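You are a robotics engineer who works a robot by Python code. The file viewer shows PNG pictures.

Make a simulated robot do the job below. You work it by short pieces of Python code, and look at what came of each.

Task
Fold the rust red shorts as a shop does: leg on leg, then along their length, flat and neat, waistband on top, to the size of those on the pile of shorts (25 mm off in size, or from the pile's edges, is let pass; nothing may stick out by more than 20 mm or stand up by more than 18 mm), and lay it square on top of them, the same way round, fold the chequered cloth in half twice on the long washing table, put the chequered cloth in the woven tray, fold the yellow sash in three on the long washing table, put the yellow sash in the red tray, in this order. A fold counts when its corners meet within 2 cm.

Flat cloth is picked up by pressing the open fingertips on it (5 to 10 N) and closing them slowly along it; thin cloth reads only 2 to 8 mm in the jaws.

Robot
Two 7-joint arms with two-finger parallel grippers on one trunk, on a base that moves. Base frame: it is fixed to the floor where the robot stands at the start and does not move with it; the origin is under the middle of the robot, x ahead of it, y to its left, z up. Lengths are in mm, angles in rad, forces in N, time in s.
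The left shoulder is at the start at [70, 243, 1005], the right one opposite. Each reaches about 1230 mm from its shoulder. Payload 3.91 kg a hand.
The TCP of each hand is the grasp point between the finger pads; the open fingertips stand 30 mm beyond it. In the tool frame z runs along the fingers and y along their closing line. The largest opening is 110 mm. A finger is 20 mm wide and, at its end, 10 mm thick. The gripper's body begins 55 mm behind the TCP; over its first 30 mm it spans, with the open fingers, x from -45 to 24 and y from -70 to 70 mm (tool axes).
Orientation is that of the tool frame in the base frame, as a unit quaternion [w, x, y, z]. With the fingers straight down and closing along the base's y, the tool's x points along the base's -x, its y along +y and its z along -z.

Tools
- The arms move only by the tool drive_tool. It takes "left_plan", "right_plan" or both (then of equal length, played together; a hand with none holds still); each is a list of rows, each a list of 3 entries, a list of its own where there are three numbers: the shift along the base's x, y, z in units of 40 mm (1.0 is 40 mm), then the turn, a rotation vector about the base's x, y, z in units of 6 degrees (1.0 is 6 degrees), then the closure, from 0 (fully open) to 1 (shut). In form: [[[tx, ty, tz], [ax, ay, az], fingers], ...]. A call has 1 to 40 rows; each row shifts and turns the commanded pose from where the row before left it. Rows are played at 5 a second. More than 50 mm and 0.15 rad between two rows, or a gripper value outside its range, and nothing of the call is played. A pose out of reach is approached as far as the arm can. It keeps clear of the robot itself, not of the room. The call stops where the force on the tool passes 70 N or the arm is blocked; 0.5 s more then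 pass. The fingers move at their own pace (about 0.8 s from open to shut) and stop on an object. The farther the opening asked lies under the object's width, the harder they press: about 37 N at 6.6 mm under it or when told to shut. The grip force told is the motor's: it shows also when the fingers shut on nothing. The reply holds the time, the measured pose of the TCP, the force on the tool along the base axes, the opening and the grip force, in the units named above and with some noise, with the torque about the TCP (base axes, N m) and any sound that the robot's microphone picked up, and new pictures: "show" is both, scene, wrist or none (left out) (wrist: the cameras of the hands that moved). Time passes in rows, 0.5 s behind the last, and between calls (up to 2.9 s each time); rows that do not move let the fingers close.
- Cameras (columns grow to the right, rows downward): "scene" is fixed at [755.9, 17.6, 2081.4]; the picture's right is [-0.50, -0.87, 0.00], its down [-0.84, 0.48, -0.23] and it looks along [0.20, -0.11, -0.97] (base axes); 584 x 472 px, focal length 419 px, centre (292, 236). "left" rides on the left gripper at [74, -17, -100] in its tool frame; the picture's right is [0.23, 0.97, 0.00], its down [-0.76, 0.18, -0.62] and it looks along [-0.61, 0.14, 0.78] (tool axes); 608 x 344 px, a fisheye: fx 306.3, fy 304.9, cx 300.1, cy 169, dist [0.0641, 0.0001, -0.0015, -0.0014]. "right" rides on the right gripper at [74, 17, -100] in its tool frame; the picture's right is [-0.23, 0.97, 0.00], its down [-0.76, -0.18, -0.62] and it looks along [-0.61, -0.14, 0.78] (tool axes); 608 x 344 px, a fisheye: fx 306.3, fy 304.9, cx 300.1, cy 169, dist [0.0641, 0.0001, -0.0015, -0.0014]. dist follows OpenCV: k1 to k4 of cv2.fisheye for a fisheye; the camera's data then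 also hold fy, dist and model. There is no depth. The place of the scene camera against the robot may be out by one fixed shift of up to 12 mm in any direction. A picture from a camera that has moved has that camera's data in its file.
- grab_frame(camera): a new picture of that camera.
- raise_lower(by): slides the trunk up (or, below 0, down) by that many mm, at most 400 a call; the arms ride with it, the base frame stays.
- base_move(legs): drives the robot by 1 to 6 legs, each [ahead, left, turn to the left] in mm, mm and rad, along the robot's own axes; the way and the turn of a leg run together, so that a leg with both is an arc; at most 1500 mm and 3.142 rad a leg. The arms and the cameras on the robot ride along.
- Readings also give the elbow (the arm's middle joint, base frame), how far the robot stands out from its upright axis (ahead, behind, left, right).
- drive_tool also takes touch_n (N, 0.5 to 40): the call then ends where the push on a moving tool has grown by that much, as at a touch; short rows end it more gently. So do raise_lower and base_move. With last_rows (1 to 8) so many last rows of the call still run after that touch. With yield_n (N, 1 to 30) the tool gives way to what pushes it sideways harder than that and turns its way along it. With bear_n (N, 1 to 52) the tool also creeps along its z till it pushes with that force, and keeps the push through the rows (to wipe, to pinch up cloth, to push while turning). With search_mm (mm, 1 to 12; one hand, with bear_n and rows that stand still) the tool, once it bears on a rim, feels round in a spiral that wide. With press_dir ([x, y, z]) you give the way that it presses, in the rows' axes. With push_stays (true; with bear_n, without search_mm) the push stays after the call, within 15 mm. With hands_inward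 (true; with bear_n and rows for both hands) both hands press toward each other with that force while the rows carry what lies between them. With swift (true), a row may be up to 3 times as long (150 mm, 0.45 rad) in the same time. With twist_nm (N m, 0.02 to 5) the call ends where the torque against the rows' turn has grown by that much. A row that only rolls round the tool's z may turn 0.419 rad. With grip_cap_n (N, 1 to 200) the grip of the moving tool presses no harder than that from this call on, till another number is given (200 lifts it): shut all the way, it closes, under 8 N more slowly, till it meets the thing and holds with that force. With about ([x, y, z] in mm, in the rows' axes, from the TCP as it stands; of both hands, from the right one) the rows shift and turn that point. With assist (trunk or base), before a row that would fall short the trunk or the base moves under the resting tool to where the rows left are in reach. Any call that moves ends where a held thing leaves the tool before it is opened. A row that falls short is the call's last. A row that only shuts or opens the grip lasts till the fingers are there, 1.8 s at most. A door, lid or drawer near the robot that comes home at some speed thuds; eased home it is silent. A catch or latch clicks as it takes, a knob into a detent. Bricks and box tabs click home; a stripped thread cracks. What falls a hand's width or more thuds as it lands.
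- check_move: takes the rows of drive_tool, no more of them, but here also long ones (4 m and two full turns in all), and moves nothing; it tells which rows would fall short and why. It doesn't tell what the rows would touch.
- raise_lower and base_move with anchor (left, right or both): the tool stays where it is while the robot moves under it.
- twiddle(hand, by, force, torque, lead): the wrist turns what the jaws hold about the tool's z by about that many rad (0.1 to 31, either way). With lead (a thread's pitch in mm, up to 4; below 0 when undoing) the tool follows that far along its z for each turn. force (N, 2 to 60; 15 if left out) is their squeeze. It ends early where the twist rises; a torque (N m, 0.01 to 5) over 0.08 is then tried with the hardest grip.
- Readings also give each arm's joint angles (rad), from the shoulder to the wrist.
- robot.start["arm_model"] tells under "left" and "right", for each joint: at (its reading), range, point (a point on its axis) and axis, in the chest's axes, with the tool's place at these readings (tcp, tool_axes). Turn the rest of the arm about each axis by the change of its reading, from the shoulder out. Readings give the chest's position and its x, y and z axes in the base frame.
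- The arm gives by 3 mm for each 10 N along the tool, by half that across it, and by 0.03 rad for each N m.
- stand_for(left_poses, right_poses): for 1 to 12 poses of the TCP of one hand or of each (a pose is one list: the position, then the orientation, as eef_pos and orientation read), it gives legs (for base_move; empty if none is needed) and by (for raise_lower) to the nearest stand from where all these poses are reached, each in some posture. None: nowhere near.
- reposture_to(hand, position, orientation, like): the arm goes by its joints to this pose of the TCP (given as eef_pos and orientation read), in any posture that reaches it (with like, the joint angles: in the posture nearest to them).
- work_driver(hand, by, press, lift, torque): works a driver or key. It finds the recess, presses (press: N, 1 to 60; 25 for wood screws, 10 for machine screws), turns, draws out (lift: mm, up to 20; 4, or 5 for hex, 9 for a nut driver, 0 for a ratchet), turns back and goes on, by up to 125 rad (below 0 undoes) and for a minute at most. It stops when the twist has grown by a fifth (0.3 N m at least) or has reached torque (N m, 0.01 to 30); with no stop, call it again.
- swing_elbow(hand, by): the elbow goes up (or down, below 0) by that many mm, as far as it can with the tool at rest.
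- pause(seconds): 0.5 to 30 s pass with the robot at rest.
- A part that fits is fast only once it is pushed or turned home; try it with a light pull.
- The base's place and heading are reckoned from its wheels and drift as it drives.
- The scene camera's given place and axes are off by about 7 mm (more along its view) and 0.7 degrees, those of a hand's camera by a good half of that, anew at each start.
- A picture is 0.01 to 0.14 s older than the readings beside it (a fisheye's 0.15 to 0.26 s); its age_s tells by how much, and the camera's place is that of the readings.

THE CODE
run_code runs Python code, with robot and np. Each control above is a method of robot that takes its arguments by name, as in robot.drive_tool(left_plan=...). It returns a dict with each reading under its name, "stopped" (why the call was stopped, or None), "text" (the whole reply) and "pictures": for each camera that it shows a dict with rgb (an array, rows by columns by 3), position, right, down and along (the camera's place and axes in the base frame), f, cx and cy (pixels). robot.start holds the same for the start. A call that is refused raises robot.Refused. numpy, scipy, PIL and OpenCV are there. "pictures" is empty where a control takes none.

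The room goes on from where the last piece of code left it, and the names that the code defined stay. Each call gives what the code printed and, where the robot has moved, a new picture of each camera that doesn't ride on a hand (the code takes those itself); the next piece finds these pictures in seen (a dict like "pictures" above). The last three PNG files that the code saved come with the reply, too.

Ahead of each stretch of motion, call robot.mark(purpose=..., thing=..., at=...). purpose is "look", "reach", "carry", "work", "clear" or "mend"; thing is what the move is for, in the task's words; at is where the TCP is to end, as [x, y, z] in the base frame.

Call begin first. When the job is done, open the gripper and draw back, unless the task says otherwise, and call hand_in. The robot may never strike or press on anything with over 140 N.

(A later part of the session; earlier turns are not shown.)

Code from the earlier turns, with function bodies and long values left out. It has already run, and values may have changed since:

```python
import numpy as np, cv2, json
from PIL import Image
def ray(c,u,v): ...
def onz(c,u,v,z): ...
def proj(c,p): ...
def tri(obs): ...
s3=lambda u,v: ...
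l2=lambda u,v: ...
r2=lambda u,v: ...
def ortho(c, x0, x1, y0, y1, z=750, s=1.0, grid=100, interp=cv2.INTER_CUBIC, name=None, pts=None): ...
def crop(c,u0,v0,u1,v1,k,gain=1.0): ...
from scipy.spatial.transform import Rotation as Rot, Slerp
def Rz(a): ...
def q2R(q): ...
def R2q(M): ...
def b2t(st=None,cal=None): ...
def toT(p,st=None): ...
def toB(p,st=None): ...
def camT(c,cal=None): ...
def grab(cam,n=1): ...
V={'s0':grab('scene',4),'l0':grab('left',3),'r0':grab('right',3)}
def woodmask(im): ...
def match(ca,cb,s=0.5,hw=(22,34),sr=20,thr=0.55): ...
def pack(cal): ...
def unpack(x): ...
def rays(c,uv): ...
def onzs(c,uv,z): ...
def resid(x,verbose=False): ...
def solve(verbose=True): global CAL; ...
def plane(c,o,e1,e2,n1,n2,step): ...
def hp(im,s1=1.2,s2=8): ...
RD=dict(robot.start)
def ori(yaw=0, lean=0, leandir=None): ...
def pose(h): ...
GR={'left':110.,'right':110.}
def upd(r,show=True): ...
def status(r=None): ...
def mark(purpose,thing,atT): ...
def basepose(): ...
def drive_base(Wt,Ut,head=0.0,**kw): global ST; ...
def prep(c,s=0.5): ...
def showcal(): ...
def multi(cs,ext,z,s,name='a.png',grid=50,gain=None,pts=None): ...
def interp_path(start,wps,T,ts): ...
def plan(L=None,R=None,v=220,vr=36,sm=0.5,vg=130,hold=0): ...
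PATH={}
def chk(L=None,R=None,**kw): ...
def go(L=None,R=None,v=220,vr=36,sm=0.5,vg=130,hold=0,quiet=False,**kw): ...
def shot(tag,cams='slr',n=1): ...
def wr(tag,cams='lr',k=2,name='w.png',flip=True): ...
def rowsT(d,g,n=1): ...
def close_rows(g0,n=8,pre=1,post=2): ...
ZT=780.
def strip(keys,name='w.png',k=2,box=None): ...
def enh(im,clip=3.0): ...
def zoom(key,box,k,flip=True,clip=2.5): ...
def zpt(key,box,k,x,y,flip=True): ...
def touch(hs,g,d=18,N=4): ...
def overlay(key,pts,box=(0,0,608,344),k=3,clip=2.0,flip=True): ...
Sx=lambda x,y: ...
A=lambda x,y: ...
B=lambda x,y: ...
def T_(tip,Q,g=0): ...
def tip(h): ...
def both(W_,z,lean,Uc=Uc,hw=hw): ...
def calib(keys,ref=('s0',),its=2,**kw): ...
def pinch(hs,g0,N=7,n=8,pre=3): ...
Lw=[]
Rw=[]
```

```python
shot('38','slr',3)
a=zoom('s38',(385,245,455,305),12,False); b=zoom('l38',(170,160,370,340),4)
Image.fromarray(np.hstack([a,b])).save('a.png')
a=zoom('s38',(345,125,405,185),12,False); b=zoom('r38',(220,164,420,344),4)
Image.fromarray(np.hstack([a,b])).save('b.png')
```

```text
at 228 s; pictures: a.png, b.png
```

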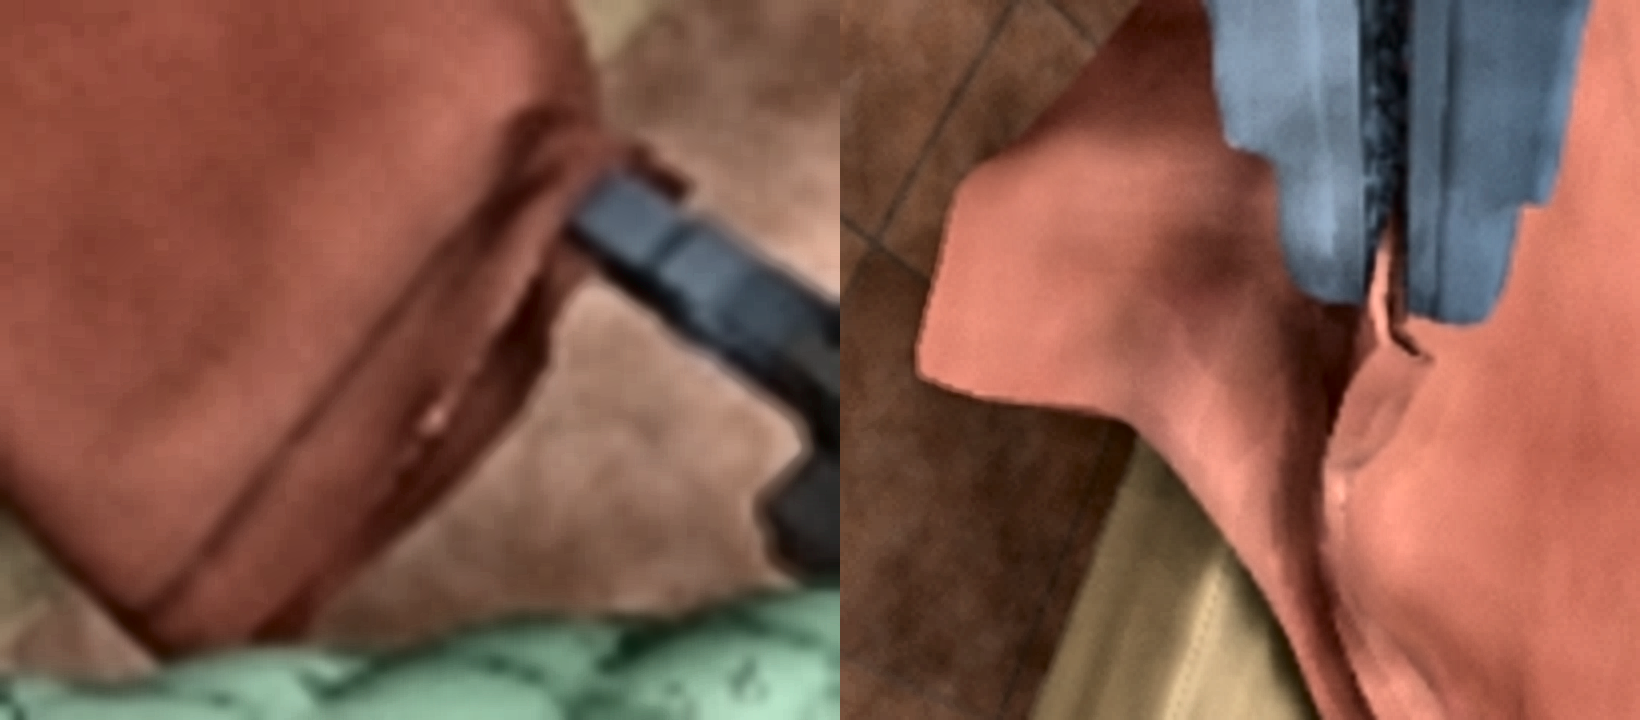

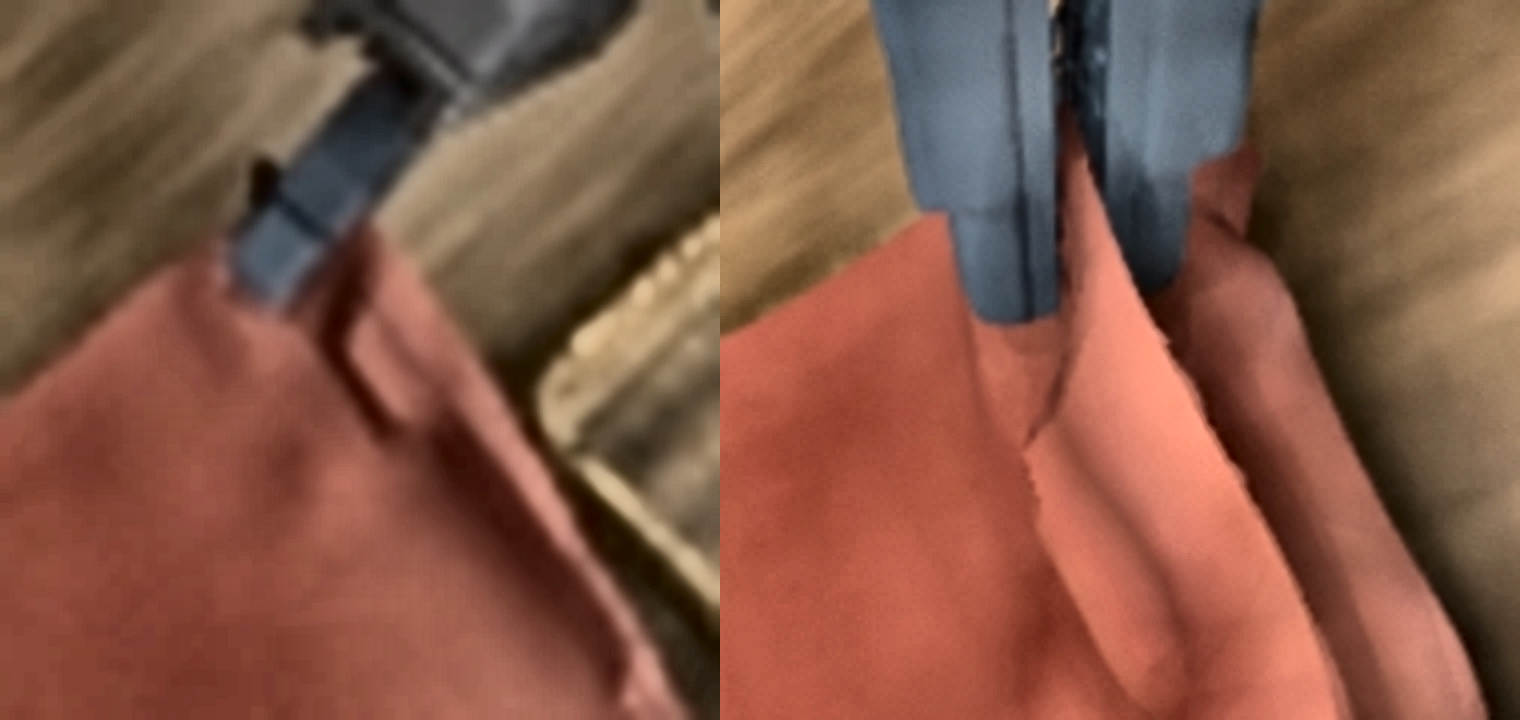

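```python
Sx=lambda x,y:zpt('s38',(385,245),12,x,y,False); A=lambda x,y:zpt('l38',(170,160),4,x-840,y)
for s in [(690,187),(645,150),(590,285),(550,370)]:
    for a in [(918,375),(1125,420),(958,190),(1430,360)]:
        p,e=tri([Sx(*s),A(*a)])
        if e[0]<6: print(s,a,p,e[0])
c,u,v=A(918,375)
print([onz(c,u,v,z) for z in (740,750,760,770,780)])
print(tip('left'),tip('right'))
```

```text
(690, 187) (1125, 420) [ 573.5 -635.7  797.7] 0.3
(690, 187) (1430, 360) [ 578.7 -624.4  831. ] 1.4
(645, 150) (1125, 420) [ 584.4 -634.6  787.9] 4.4
(645, 150) (1430, 360) [ 589.9 -622.2  824.6] 2.4
(590, 285) (958, 190) [ 565.3 -609.4  758.4] 4.2
[array([ 579. , -626.5,  740. ]), array([ 573.6, -629.6,  750. ]), array([ 568.2, -632.6,  760. ]), array([ 562.9, -635.7,  770. ]), array([ 557.5, -638.7,  780. ])]
[ 588.1 -607.3  812.6] [ 997.9 -721.4  811.6]
at 228 s; pictures: none, as the robot has not moved
```

```python
def gri(lam,s=0): return Rot.from_rotvec([0,-np.deg2rad(lam),0]).as_matrix()@ori(90,s)
QL=ori(90,64,0); QR=ori(0,42,90)
l1=T_([589,-610,792],QL); r1=T_([996,-733,803],QR)
Lw=[l1,(None,None,24),(l1[0]-50*QL[:,2]+[0,0,-5],QL,30),T_([540,-520,800],gri(72),60),T_([540,-468,796],gri(78),90),None]
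Rw=[r1,(None,None,26),(r1[0]-45*QR[:,2]+[0,0,15],QR,34),T_([880,-760,950],ori(30,35,70),50),T_([640,-720,930],gri(45,28),70),T_([540,-645,797],gri(78,28),90)]
r=chk(Lw,Rw)
if 'every row' in r['text']:
    mark('clear','rust red shorts',Lw[2][0])
    go(Lw[:3],Rw[:3],v=[70,70,110],vg=70,sm=.3,quiet=True)
    mark('reach','rust red shorts',Rw[-1][0])
    go(Lw[3:],Rw[3:],v=220)
    shot('39','slr',2); wr('39','lr',k=2)
    multi([V['s39']],(500,1100,-850,-300),ZT+8,1.7)
```

```text
check 28 rows: every row is in reach
  > left joints allow a turn about the tool's z of: [0.0, -6.283]
  > right joints allow a turn about the tool's z of: [2.094, -4.712]
L [ 510.1 -469.1  803.5] z [0.98, -0.0, -0.21] y [-0.21, 0.0, -0.98] F [-0.6  0.5 -0.7] open 89.9 grip 0.0 elb [525. -23. 944.] q [0.65, 0.27, -2.05, 1.98, -0.83, -1.99, -2.9]
R [ 514.7 -657.4  802.6] z [0.87, 0.47, -0.18] y [-0.2, 0.0, -0.98] F [-0.   1.1  0.9] open 89.3 grip 0.0 elb [  147. -1095.  1130.] q [-0.36, 1.14, -0.86, 2.14, -1.69, -0.66, 0.78]
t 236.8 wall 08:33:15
at 237 s; pictures: scene, w.png, a.png
```

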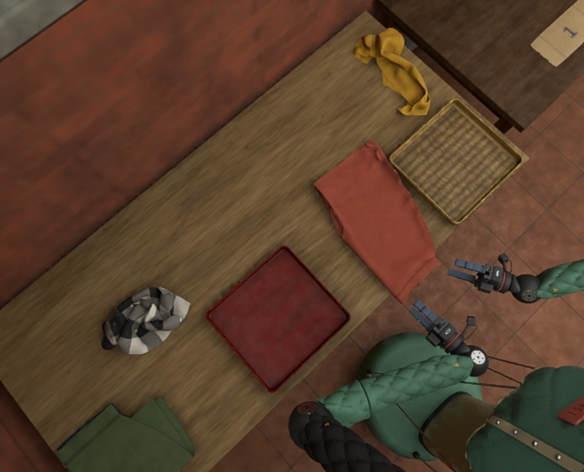

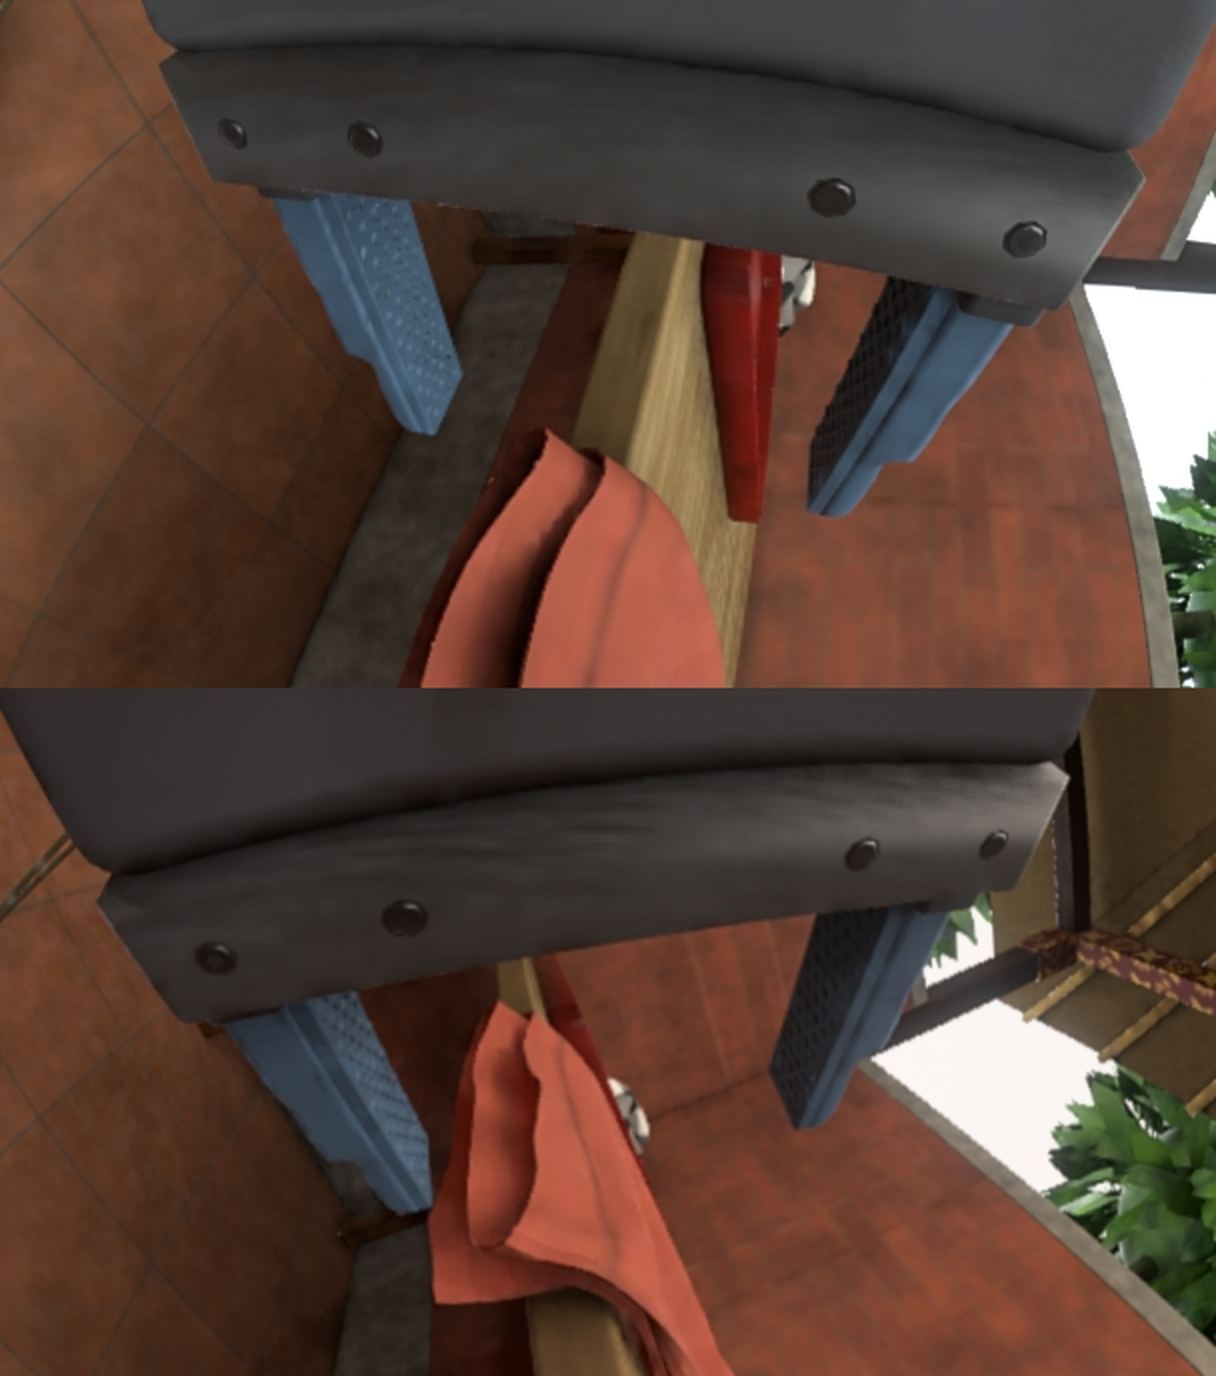

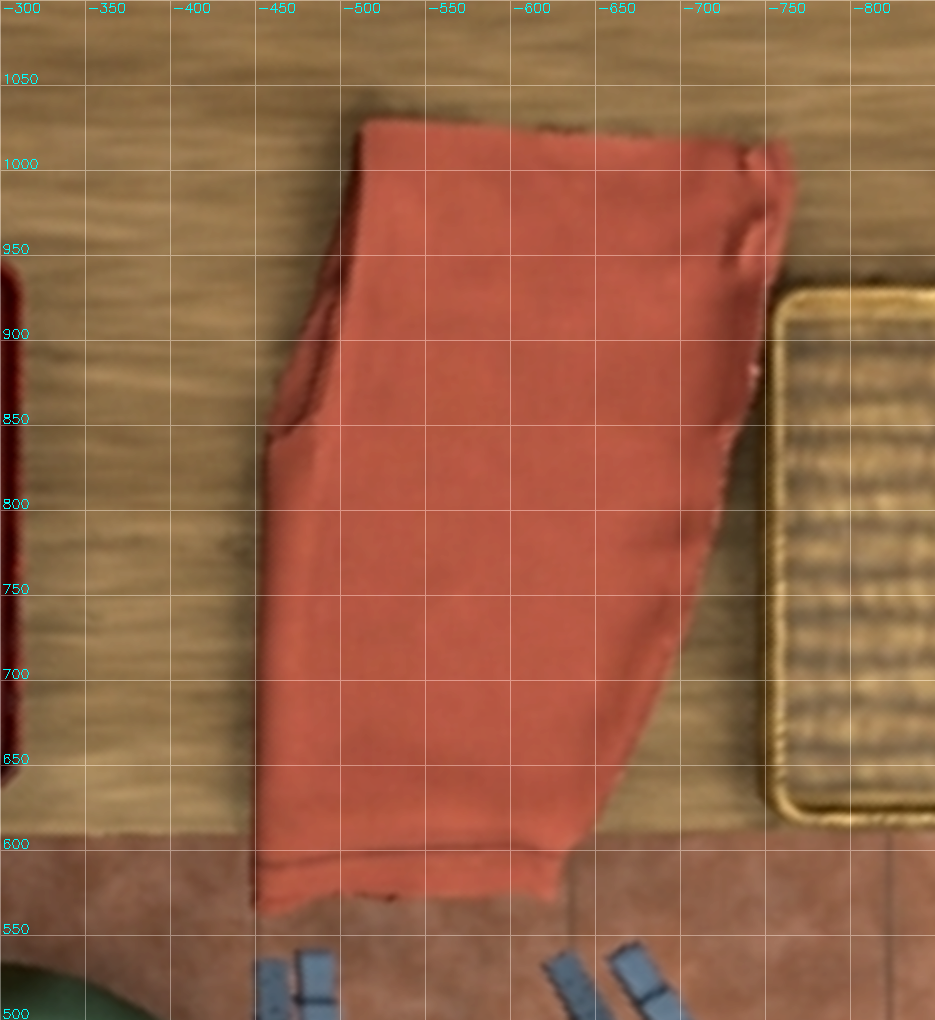

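```python
Lp=lambda x,y:zpt('l39',(0,0),2,x,y); Rp=lambda x,y:zpt('r39',(0,0),2,x,y-688)
print('inner fold',tri([Lp(547,430),Rp(499,1002)]))
print('outer fold',tri([Lp(605,457),Rp(535,1014)]))
def atU(o,U_):
    c,u,v=o; d=ray(c,u,v); return c['position']+d*(U_-c['position'][1])/d[1]
for n,pt in [('B',(437,1302)),('loop end',(485,1248)),('top layer',(508,1245)),('band seam end',(590,1290)),('table top edge',(605,1320)),('table low',(530,1320))]:
    print(n,[atU(Rp(*pt),U_) for U_ in (-615,-628,-640)])
print('low rim left',[atU(Lp(490,485),U_) for U_ in (-460,-475)],[atU(Lp(400,686),U_) for U_ in (-500,-520)])
Image.fromarray(np.hstack([zoom('s39',(380,240,460,315),10,False),zoom('r39',(190,194,340,344),5)])).save('a.png')
```

```text
inner fold (array([ 561.8, -452.5,  764.9]), [np.float64(2.2), np.float64(2.2)])
outer fold (array([ 575.7, -452.1,  780.4]), [np.float64(1.9), np.float64(1.9)])
B [array([ 598.3, -615. ,  717.3]), array([ 586.2, -628. ,  724. ]), array([ 575. , -640. ,  730.3])]
loop end [array([ 582.3, -615. ,  743.1]), array([ 571.6, -628. ,  747.6]), array([ 561.7, -640. ,  751.8])]
top layer [array([ 584.4, -615. ,  750.3]), array([ 573.5, -628. ,  754.3]), array([ 563.4, -640. ,  757.9])]
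band seam end [array([ 617.3, -615. ,  767.4]), array([ 603.6, -628. ,  769.9]), array([ 590.9, -640. ,  772.2])]
table top edge [array([ 635.6, -615. ,  766.9]), array([ 620.3, -628. ,  769.4]), array([ 606.2, -640. ,  771.8])]
table low [array([ 621.7, -615. ,  742.6]), array([ 607.6, -628. ,  747.2]), array([ 594.6, -640. ,  751.4])]
low rim left [array([ 592. , -460. ,  738.1]), array([ 559.5, -475. ,  756.9])] [array([1406.8, -500. ,  233.1]), array([ 926.4, -520. ,  527.4])]
at 237 s; pictures: a.png
```

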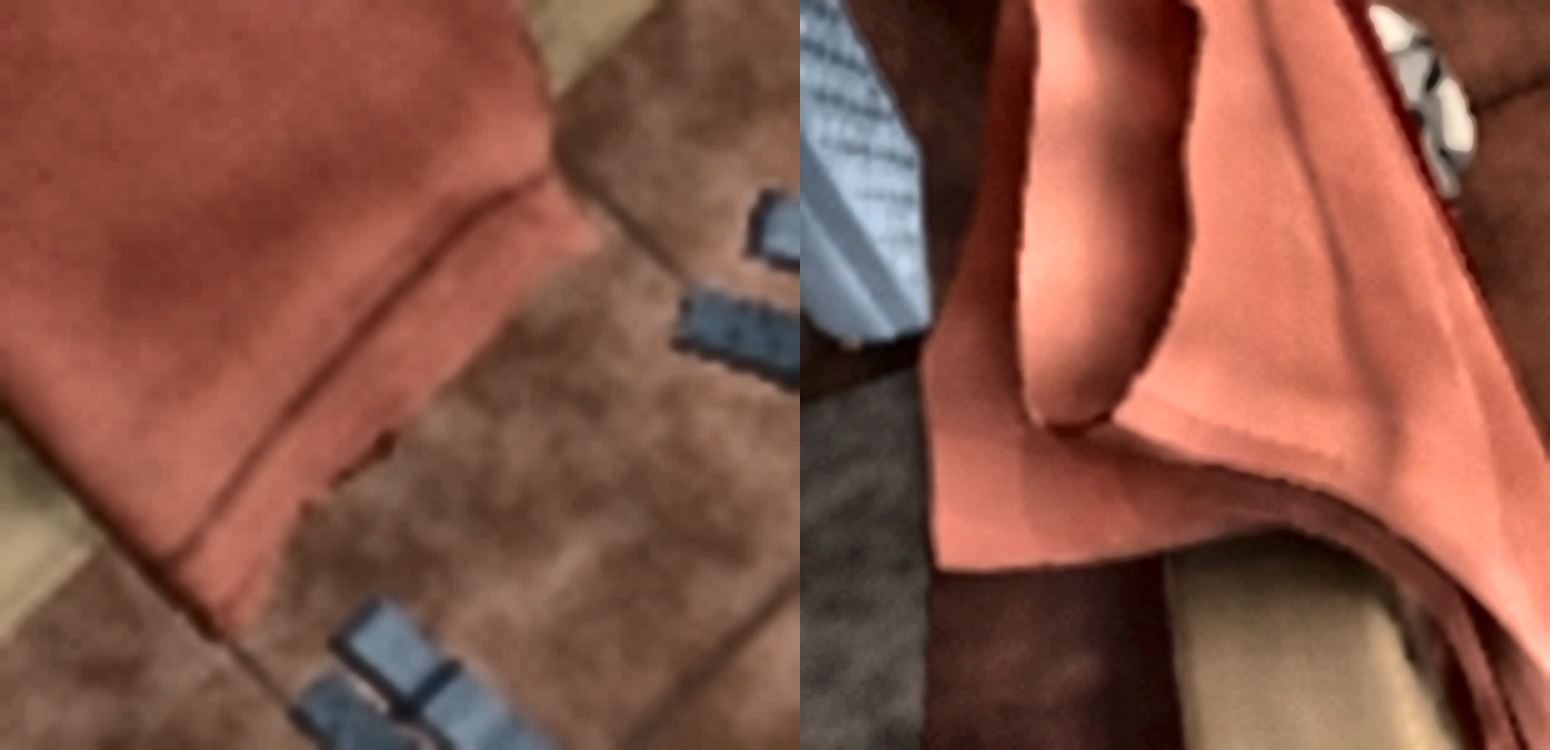

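```python
QL=gri(78);QR=gri(78,28)
Lw=[T_([548,-470,768],QL,100),T_([605,-470,766],QL,100),T_([594,-470,778],QL,55),T_([586,-470,787],QL,14)]
Rw=[T_([550,-638,760],QR,100),T_([605,-608,757],QR,100),T_([594,-610,773],QR,55),T_([584,-612,787],QR,14)]
chk(Lw,Rw)
L2=[T_([620,-470,900],gri(60)),T_([720,-470,1150],gri(35)),T_([830,-470,1340],gri(18))]
R2=[T_([620,-612,900],gri(60,28)),T_([720,-612,1150],gri(35,28)),T_([830,-612,1340],gri(18,28))]
chk(Lw+L2,Rw+R2);
```

```text
check 9 rows: every row is in reach
check 23 rows: left hand would fall short: row 21, 22 (row 21: joint 7 at its end (1 is at the shoulder); short by 31.0 mm and 0.035 rad; another posture of the arm reaches the last pose; with assist the robot looks for a place from which the rows are in reach)
right hand would fall short: row 14, 15 (row 14: joint 4 at its end (1 is at the shoulder); short by 43.0 mm and 0.07 rad; another posture of the arm reaches the last pose; with assist the robot looks for a place from which the rows are in reach)
at 237 s; pictures: scene
```

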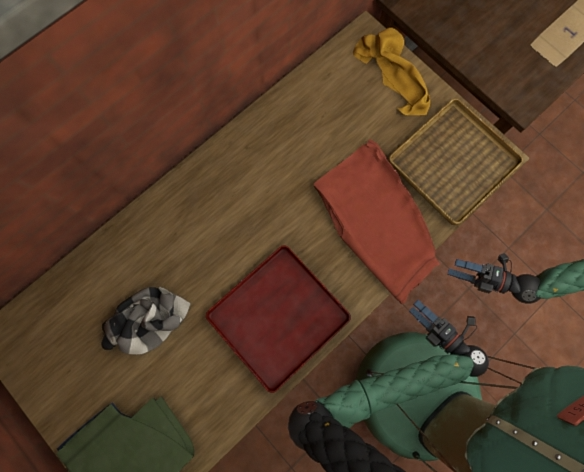

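```python
def RU(lam): return Rot.from_rotvec([0,-np.deg2rad(lam),0]).as_matrix()
def griL(lam,s=12,yaw=-90): return RU(lam)@ori(yaw,s,90)
# wall panel
a=lambda x,y:zpt('r15',(0,0),2,x,y-688); b=lambda x,y:zpt('r18',(0,0),3,x,y)
for pt in [(248,1340),(45,1358),(200,1082)]: print([atU(a(*pt),U_) for U_ in (600,632)])
print([atU(b(305,648),U_) for U_ in (600,632)],[atU(b(358,1030),U_) for U_ in (600,632)])
QL=griL(68);QR=gri(78,36)
L0=[T_([535,-475,795],griL(74,4,-210),80),T_([535,-485,785],griL(70,9,-150),90),T_([548,-492,768],QL,100)]
R0_=[None,None,T_([550,-644,760],QR,100)]
Lw=[T_([617,-480,763],QL,100),T_([600,-481,778],QL,55),T_([586,-482,787],QL,14)]
Rw=[T_([604,-604,757],QR,100),T_([594,-606,773],QR,55),T_([584,-608,787],QR,14)]
L2=[T_([680,-482,900],griL(50)),T_([820,-482,1100],griL(28)),T_([870,-482,1340],griL(18))]
R2=[T_([680,-608,900],gri(55,36)),T_([820,-608,1100],gri(28,36)),T_([870,-608,1340],gri(18,36))]
chk(L0+Lw+L2,R0_+Rw+R2);
```

```text
[array([431.7, 600. , 756.8]), array([418.7, 632. , 749.1])]
[array([-153.2,  600. ,  758.7]), array([-179.,  632.,  751.])]
[array([ 424.3,  600. , 1373.9]), array([ 411.1,  632. , 1379.7])]
[array([ 439.4,  600. , 1407.5]), array([ 421.7,  632. , 1414.7])] [array([439.8, 600. , 868.3]), array([422.1, 632. , 861.6])]
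check 48 rows: left hand would fall short: row 20, 21, 22, 23, 24 (row 20: the arm would meet the robot's body; short by 54.0 mm and 0.087 rad; another posture of the arm reaches the last pose; with assist the robot looks for a place from which the rows are in reach)
at 237 s; pictures: scene
```

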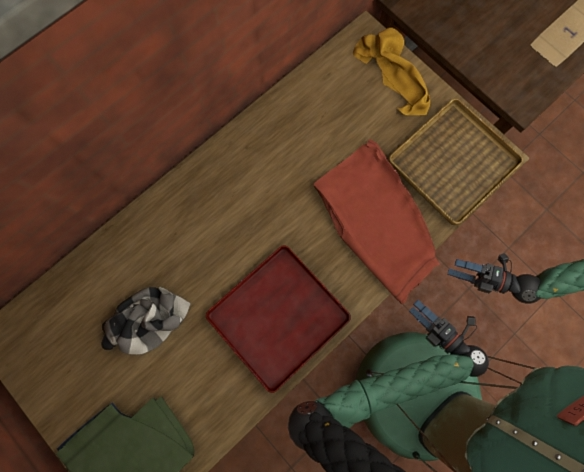

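```python
for dU in (80,160):
    L2=[T_([680,-482,900],griL(50)),T_([820,-482+dU*.3,1100],griL(28)),T_([870,-482+dU,1340],griL(18))]
    R2=[T_([680,-608,900],gri(55,36)),T_([820,-608+dU*.3,1100],gri(28,36)),T_([870,-608+dU,1340],gri(18,36))]
    chk(L0+Lw+L2,R0_+Rw+R2);
L2=[T_([680,-482,900],griL(50)),T_([820,-482,1100],griL(28)),T_([870,-482,1340],griL(18))]
R2=[T_([680,-708,900],gri(55,36)),T_([820,-708,1100],gri(28,36)),T_([870,-708,1340],gri(18,36))]
chk(L0+Lw+L2,R0_+Rw+R2);
```

```text
check 48 rows: left hand would fall short: row 20, 21, 22, 23, 24 (row 20: the arm would meet the robot's body; short by 53.0 mm and 0.087 rad; another posture of the arm reaches the last pose; with assist the robot looks for a place from which the rows are in reach)
check 49 rows: left hand would fall short: row 20, 21, 22, 23, 24, 25 (row 20: the arm would meet the robot's body; short by 27.0 mm and 0.035 rad; another posture of the arm reaches the last pose; with assist the robot looks for a place from which the rows are in reach)
check 49 rows: left hand would fall short: row 20, 21, 22, 23, 24, 25 (row 20: the arm would meet the robot's body; short by 11.0 mm and 0.017 rad; another posture of the arm reaches the last pose; with assist the robot looks for a place from which the rows are in reach)
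at 237 s; pictures: scene
```

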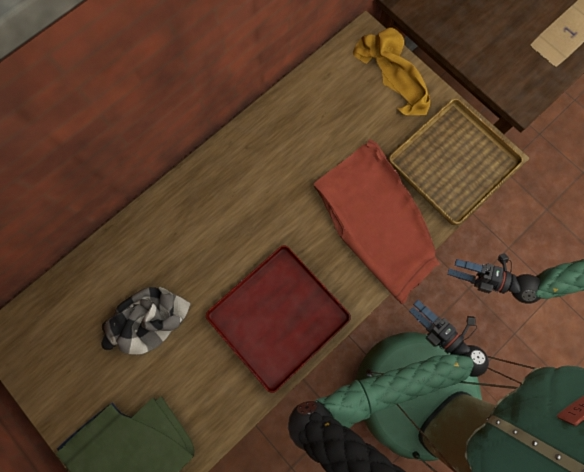

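```python
def C(L,R,**kw):
    rows,g=plan(L,R,**kw); n=len(next(iter(rows.values()))); k=int(np.ceil(n/40))
    def merge(rr):
        o=[]
        for i in range(0,len(rr),k):
            c=rr[i:i+k];Q=Rot.identity()
            for x in c: Q=Rot.from_rotvec(np.deg2rad(np.array(x[1])*6))*Q
            o.append([np.sum([x[0] for x in c],0).tolist(),(np.rad2deg(Q.as_rotvec())/6).tolist(),c[-1][2]])
        return o
    r=robot.check_move(**{h+'_plan':merge(rr) for h,rr in rows.items()})
    import re
    t=r['text'].split('; with assist')
    for l in r['text'].split('\n'):
        m=re.search(r'(left|right) hand would fall short: row (\d+)',l)
        print('   ',l.split('; with assist')[0], PATH[m.group(1)][min(int(m.group(2))*k-1,n-1)] if m else '')
    return 'every row' in r['text']
print('left alone'); C(L0+Lw+L2,None)
for s_l,s_r in [(0,36),(12,50),(5,42),(0,28)]:
    print(s_l,s_r)
    Lw_=[T_([586,-478,787],griL(68,s_l),14)];Rw_=[T_([584,-608,787],gri(78,s_r),14)]
    L2=[T_([680,-478,900],griL(50,s_l)),T_([820,-478,1100],griL(28,s_l)),T_([870,-478,1340],griL(18,s_l))]
    R2=[T_([680,-608,900],gri(55,s_r)),T_([820,-608,1100],gri(28,s_r)),T_([870,-608,1340],gri(18,s_r))]
    C(L0+Lw_+L2,R0_+Rw_+R2)
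```

```text
left alone
    left hand would fall short: row 20, 21, 22, 23, 24 (row 20: the arm would meet the robot's body; short by 54.0 mm and 0.087 rad; another posture of the arm reaches the last pose [ 779.8 -488.2 1089.7]
0 36
    every row is in reach 
12 50
    left hand would fall short: row 19, 20, 21, 22, 23 (row 19: the arm would meet the robot's body; short by 48.0 mm and 0.07 rad; another posture of the arm reaches the last pose [ 778.3 -484.2 1087.5]
5 42
    every row is in reach 
0 28
    every row is in reach
at 237 s; pictures: scene
```

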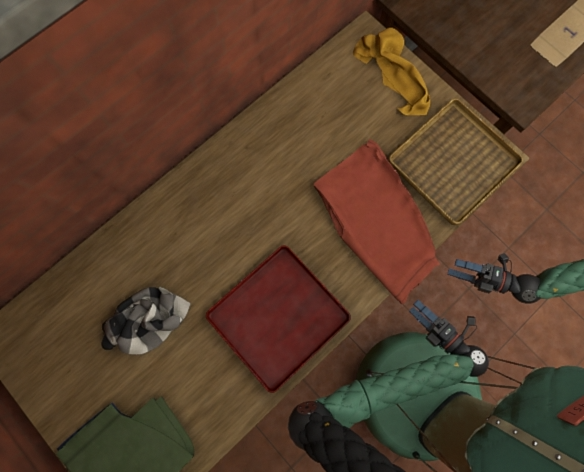

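```python
QL=griL(68,6);QR=gri(78,36)
L0=[T_([535,-475,795],griL(74,2,-210),80),T_([535,-480,785],griL(70,4,-150),90),T_([548,-485,766],QL,100),T_([616,-479,763],QL,100)]
R0_=[None,None,T_([550,-642,758],QR,100),T_([603,-604,756],QR,100)]
if C(L0,R0_):
    mark('reach','rust red shorts',R0_[-1][0])
    go(L0,R0_,v=[150,150,150,80],vr=41,sm=.4)
    shot('40','slr',1); wr('40','lr',k=2)
```

```text
every row is in reach 
  > left joints allow a turn about the tool's z of: [3.491, -3.316]
  > right joints allow a turn about the tool's z of: [1.92, -4.712]
L [ 587.6 -482.7  774.3] z [0.92, 0.11, -0.37] y [0.37, 0.01, 0.93] F [ 0.2 -0.3  0.2] open 99.9 grip 0.1 elb [253. -22. 849.] q [0.04, 0.27, -1.24, 1.89, -1.04, -1.42, -0.18]
R [ 578.2 -623.9  758.4] z [0.79, 0.59, -0.17] y [-0.2, -0.01, -0.98] F [-0.4 -0.1 -0.4] open 99.1 grip 0.2 elb [  180. -1067.  1075.] q [-0.17, 1.04, -0.92, 1.99, -1.89, -0.48, 1.0]
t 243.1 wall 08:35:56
at 243 s; pictures: scene, w.png
```

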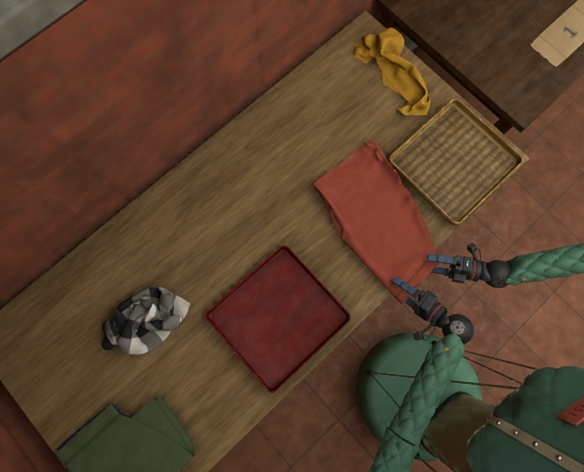

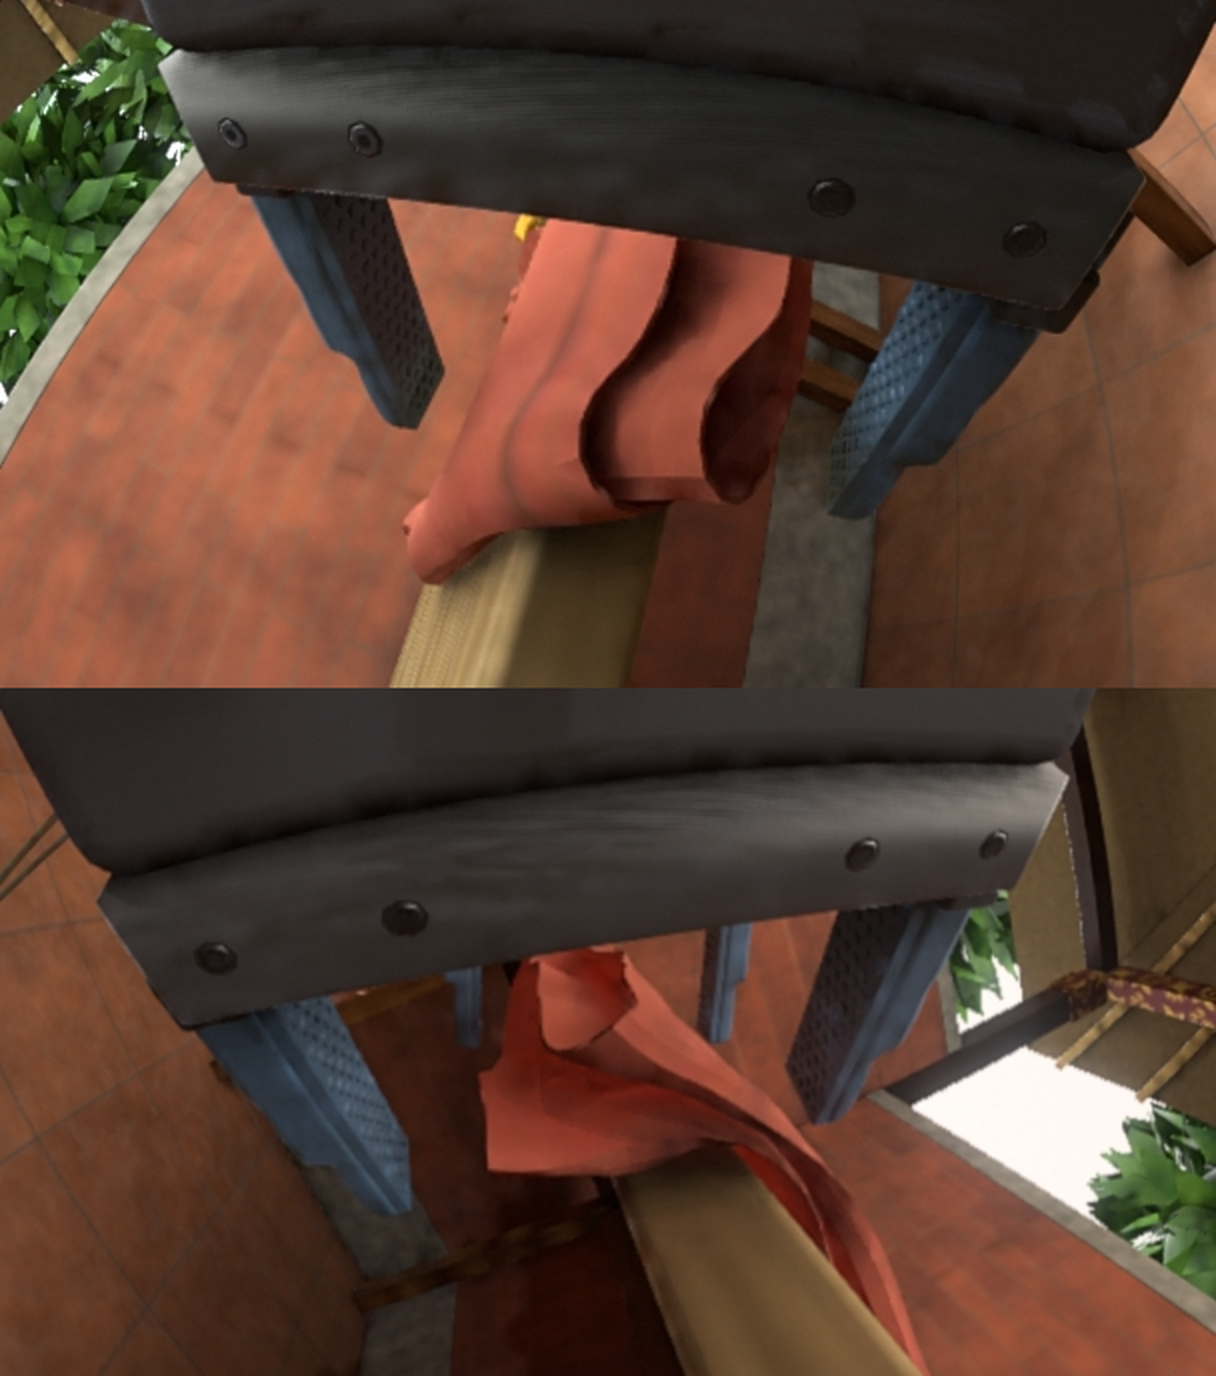

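```python
R2p=lambda x,y:zpt('r40',(0,0),2,x,y-688); L2p=lambda x,y:zpt('l40',(0,0),2,x,y)
for n,a,b in [('B low',(437,1302),(490,1168)),('B up',(431,1222),(483,1073)),('A loop',(485,1248),(560,1047)),('A top',(508,1245),(632,1008))]:
    p,e=tri([Rp(*a),R2p(*b)]); P_,Q=pose('right'); print(n,p,e[0],'tool',Q.T@(p-P_))
print('inner',tri([Lp(547,430),L2p(735,500)]),'outer',tri([Lp(605,457),L2p(610,495)]))
for h in ['left','right']:
    p,Q=pose(h); s=np.sign(Q[2,1]); print(h,'lower tip',tip(h)-s*50*Q[:,1])
Image.fromarray(np.hstack([zoom('l40',(250,100,440,290),5),zoom('r40',(200,110,390,300),5)])).save('a.png')
```

```text
B low [ 585.9 -629.   725.3] 0.9 tool [12.4 30.8  8.7]
B up [ 574.3 -603.   728. ] 1.0 tool [-15.6  30.4  14.4]
A loop [ 567.4 -632.7  748.9] 0.5 tool [  2.   11.6 -12.1]
A top [ 560.8 -644.8  760.6] 1.8 tool [  6.7   1.5 -26.4]
inner (array([ 560.2, -453.2,  763.8]), [np.float64(3.9), np.float64(3.9)]) outer (array([ 575.3, -452.7,  778.3]), [np.float64(4.0), np.float64(4.0)])
left lower tip [ 596.8 -479.9  716.8]
right lower tip [ 591.7 -606.6  704.4]
at 243 s; pictures: a.png
```

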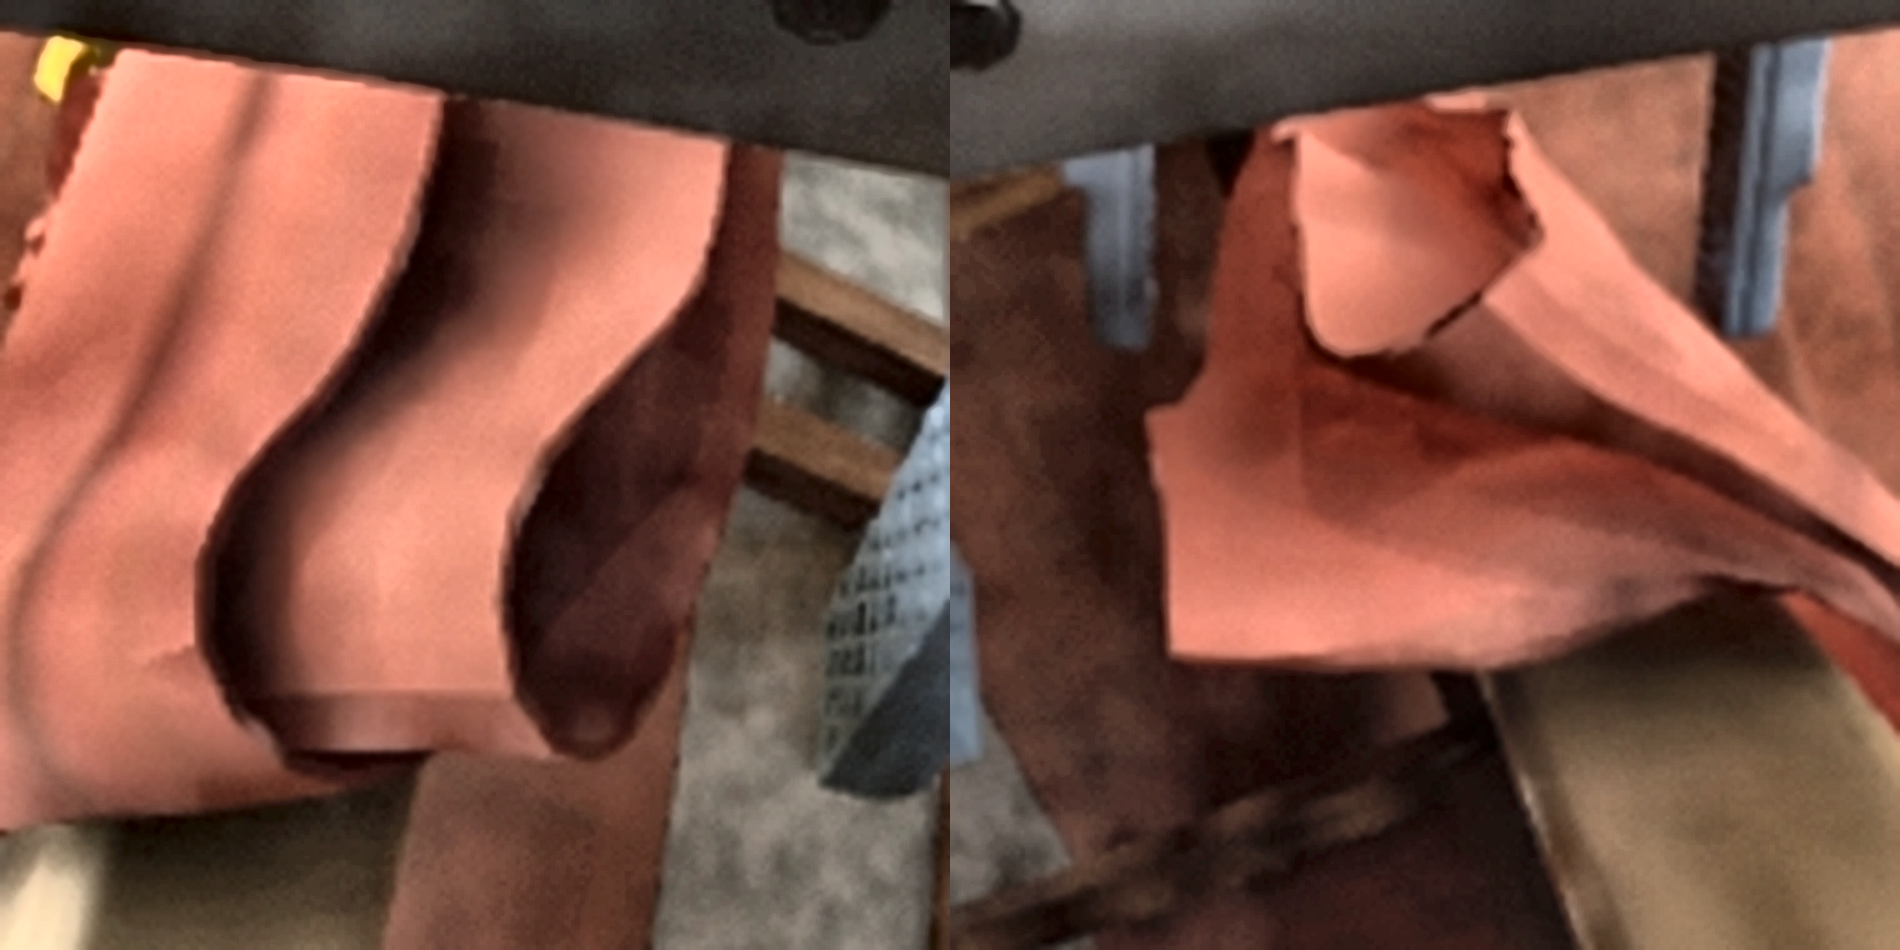

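```python
Lw=[T_([620,-479,766.5],QL,100),T_([615,-479,777.5],QL,70),T_([608,-479,784],QL,40),T_([600,-479,790],QL,14),T_([599,-479,791],QL,0)]
Rw=[T_([615,-604,755],QR,100),T_([610,-605,767],QR,80),T_([600,-606,775],QR,50),T_([592,-608,788],QR,14),T_([591,-608,789],QR,0)]
go(Lw,Rw,v=45,vg=55,sm=.2)
shot('41','slr',1); strip(['l41','r41'],box=(150,100,450,344),k=3)
```

```text
> left joints allow a turn about the tool's z of: [3.316, -3.142]
  > right joints allow a turn about the tool's z of: [2.094, -4.712]
L [ 571.1 -481.1  802.1] z [0.92, 0.1, -0.38] y [0.38, -0.0, 0.92] F [ 1.4 -0.5 -0.9] open 5.9 grip 13.4 elb [249. -20. 845.] q [0.04, 0.27, -1.25, 1.96, -1.04, -1.46, -0.23]
R [ 569.8 -624.6  795.1] z [0.79, 0.59, -0.17] y [-0.21, 0.0, -0.98] F [ 0.2  0.1 -0.1] open 6.2 grip 10.5 elb [  178. -1080.  1098.] q [-0.21, 1.08, -0.88, 2.08, -1.81, -0.48, 0.94]
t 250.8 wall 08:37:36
at 251 s; pictures: scene, w.png
```

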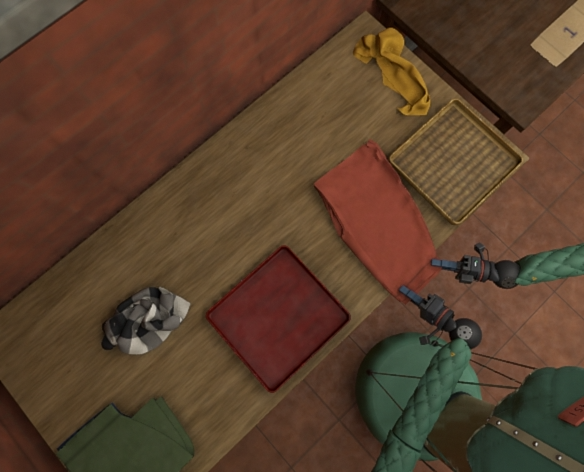

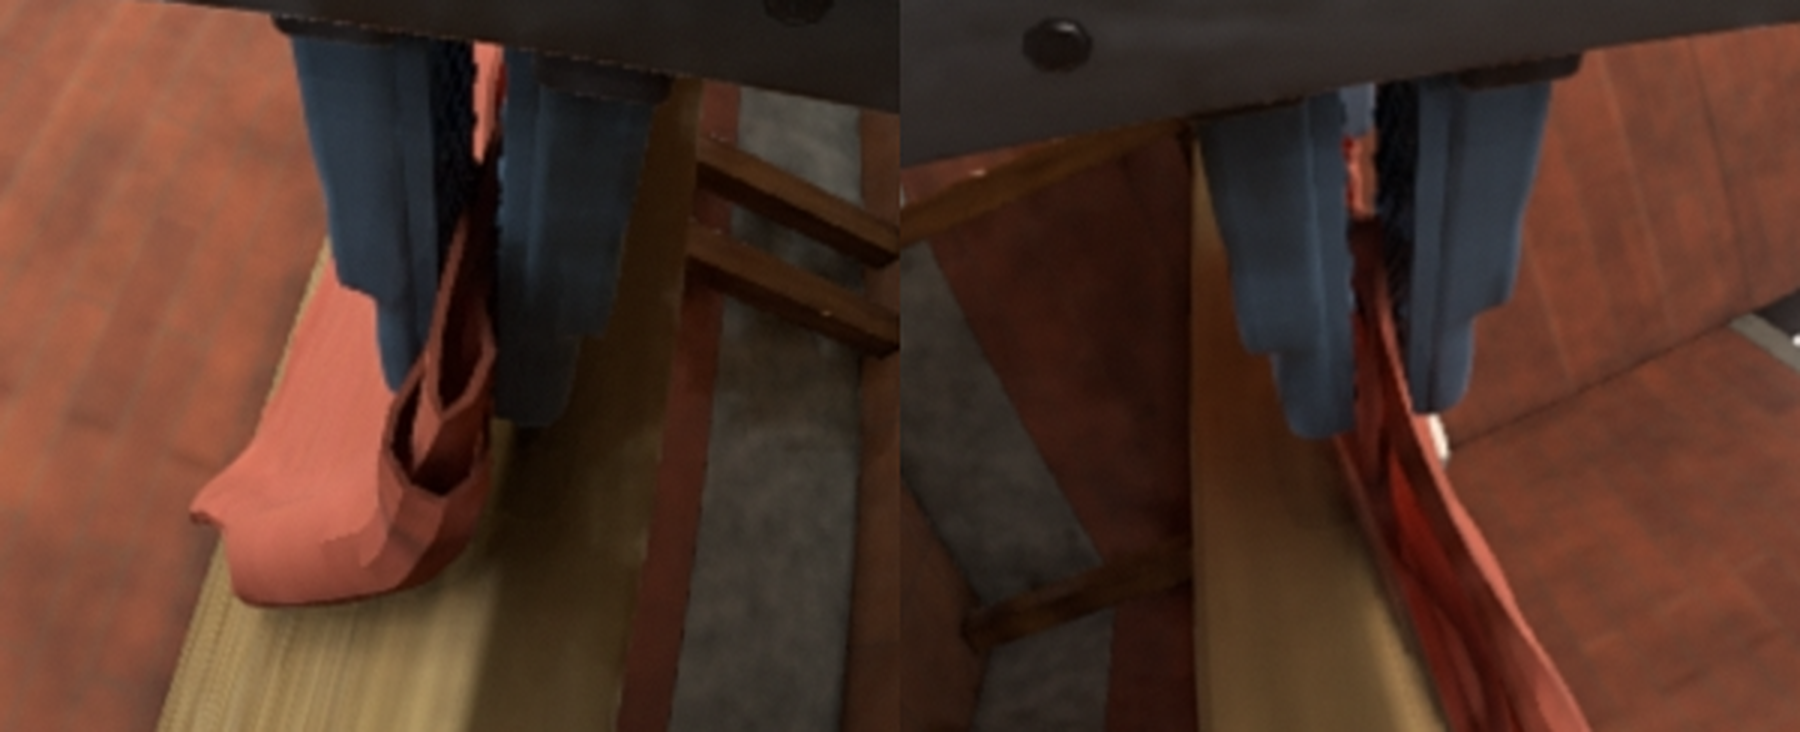

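```python
V['s41']=grab('scene',4)
im=ortho(camT(V['s41']),500,1060,-800,-400,z=792,s=2.2,grid=20,pts=[tip('left'),tip('right')],name='a.png')
print(tip('left'),tip('right'))
a=zoom('s1',(330,250,584,472),3,False,0);b=zoom('s34',(330,250,584,472),3,False,0)
Image.fromarray(np.hstack([a,b])).save('b.png')
```

```text
[ 598.7 -478.1  790.7] [ 593.5 -606.9  790.1]
at 251 s; pictures: a.png, b.png
```

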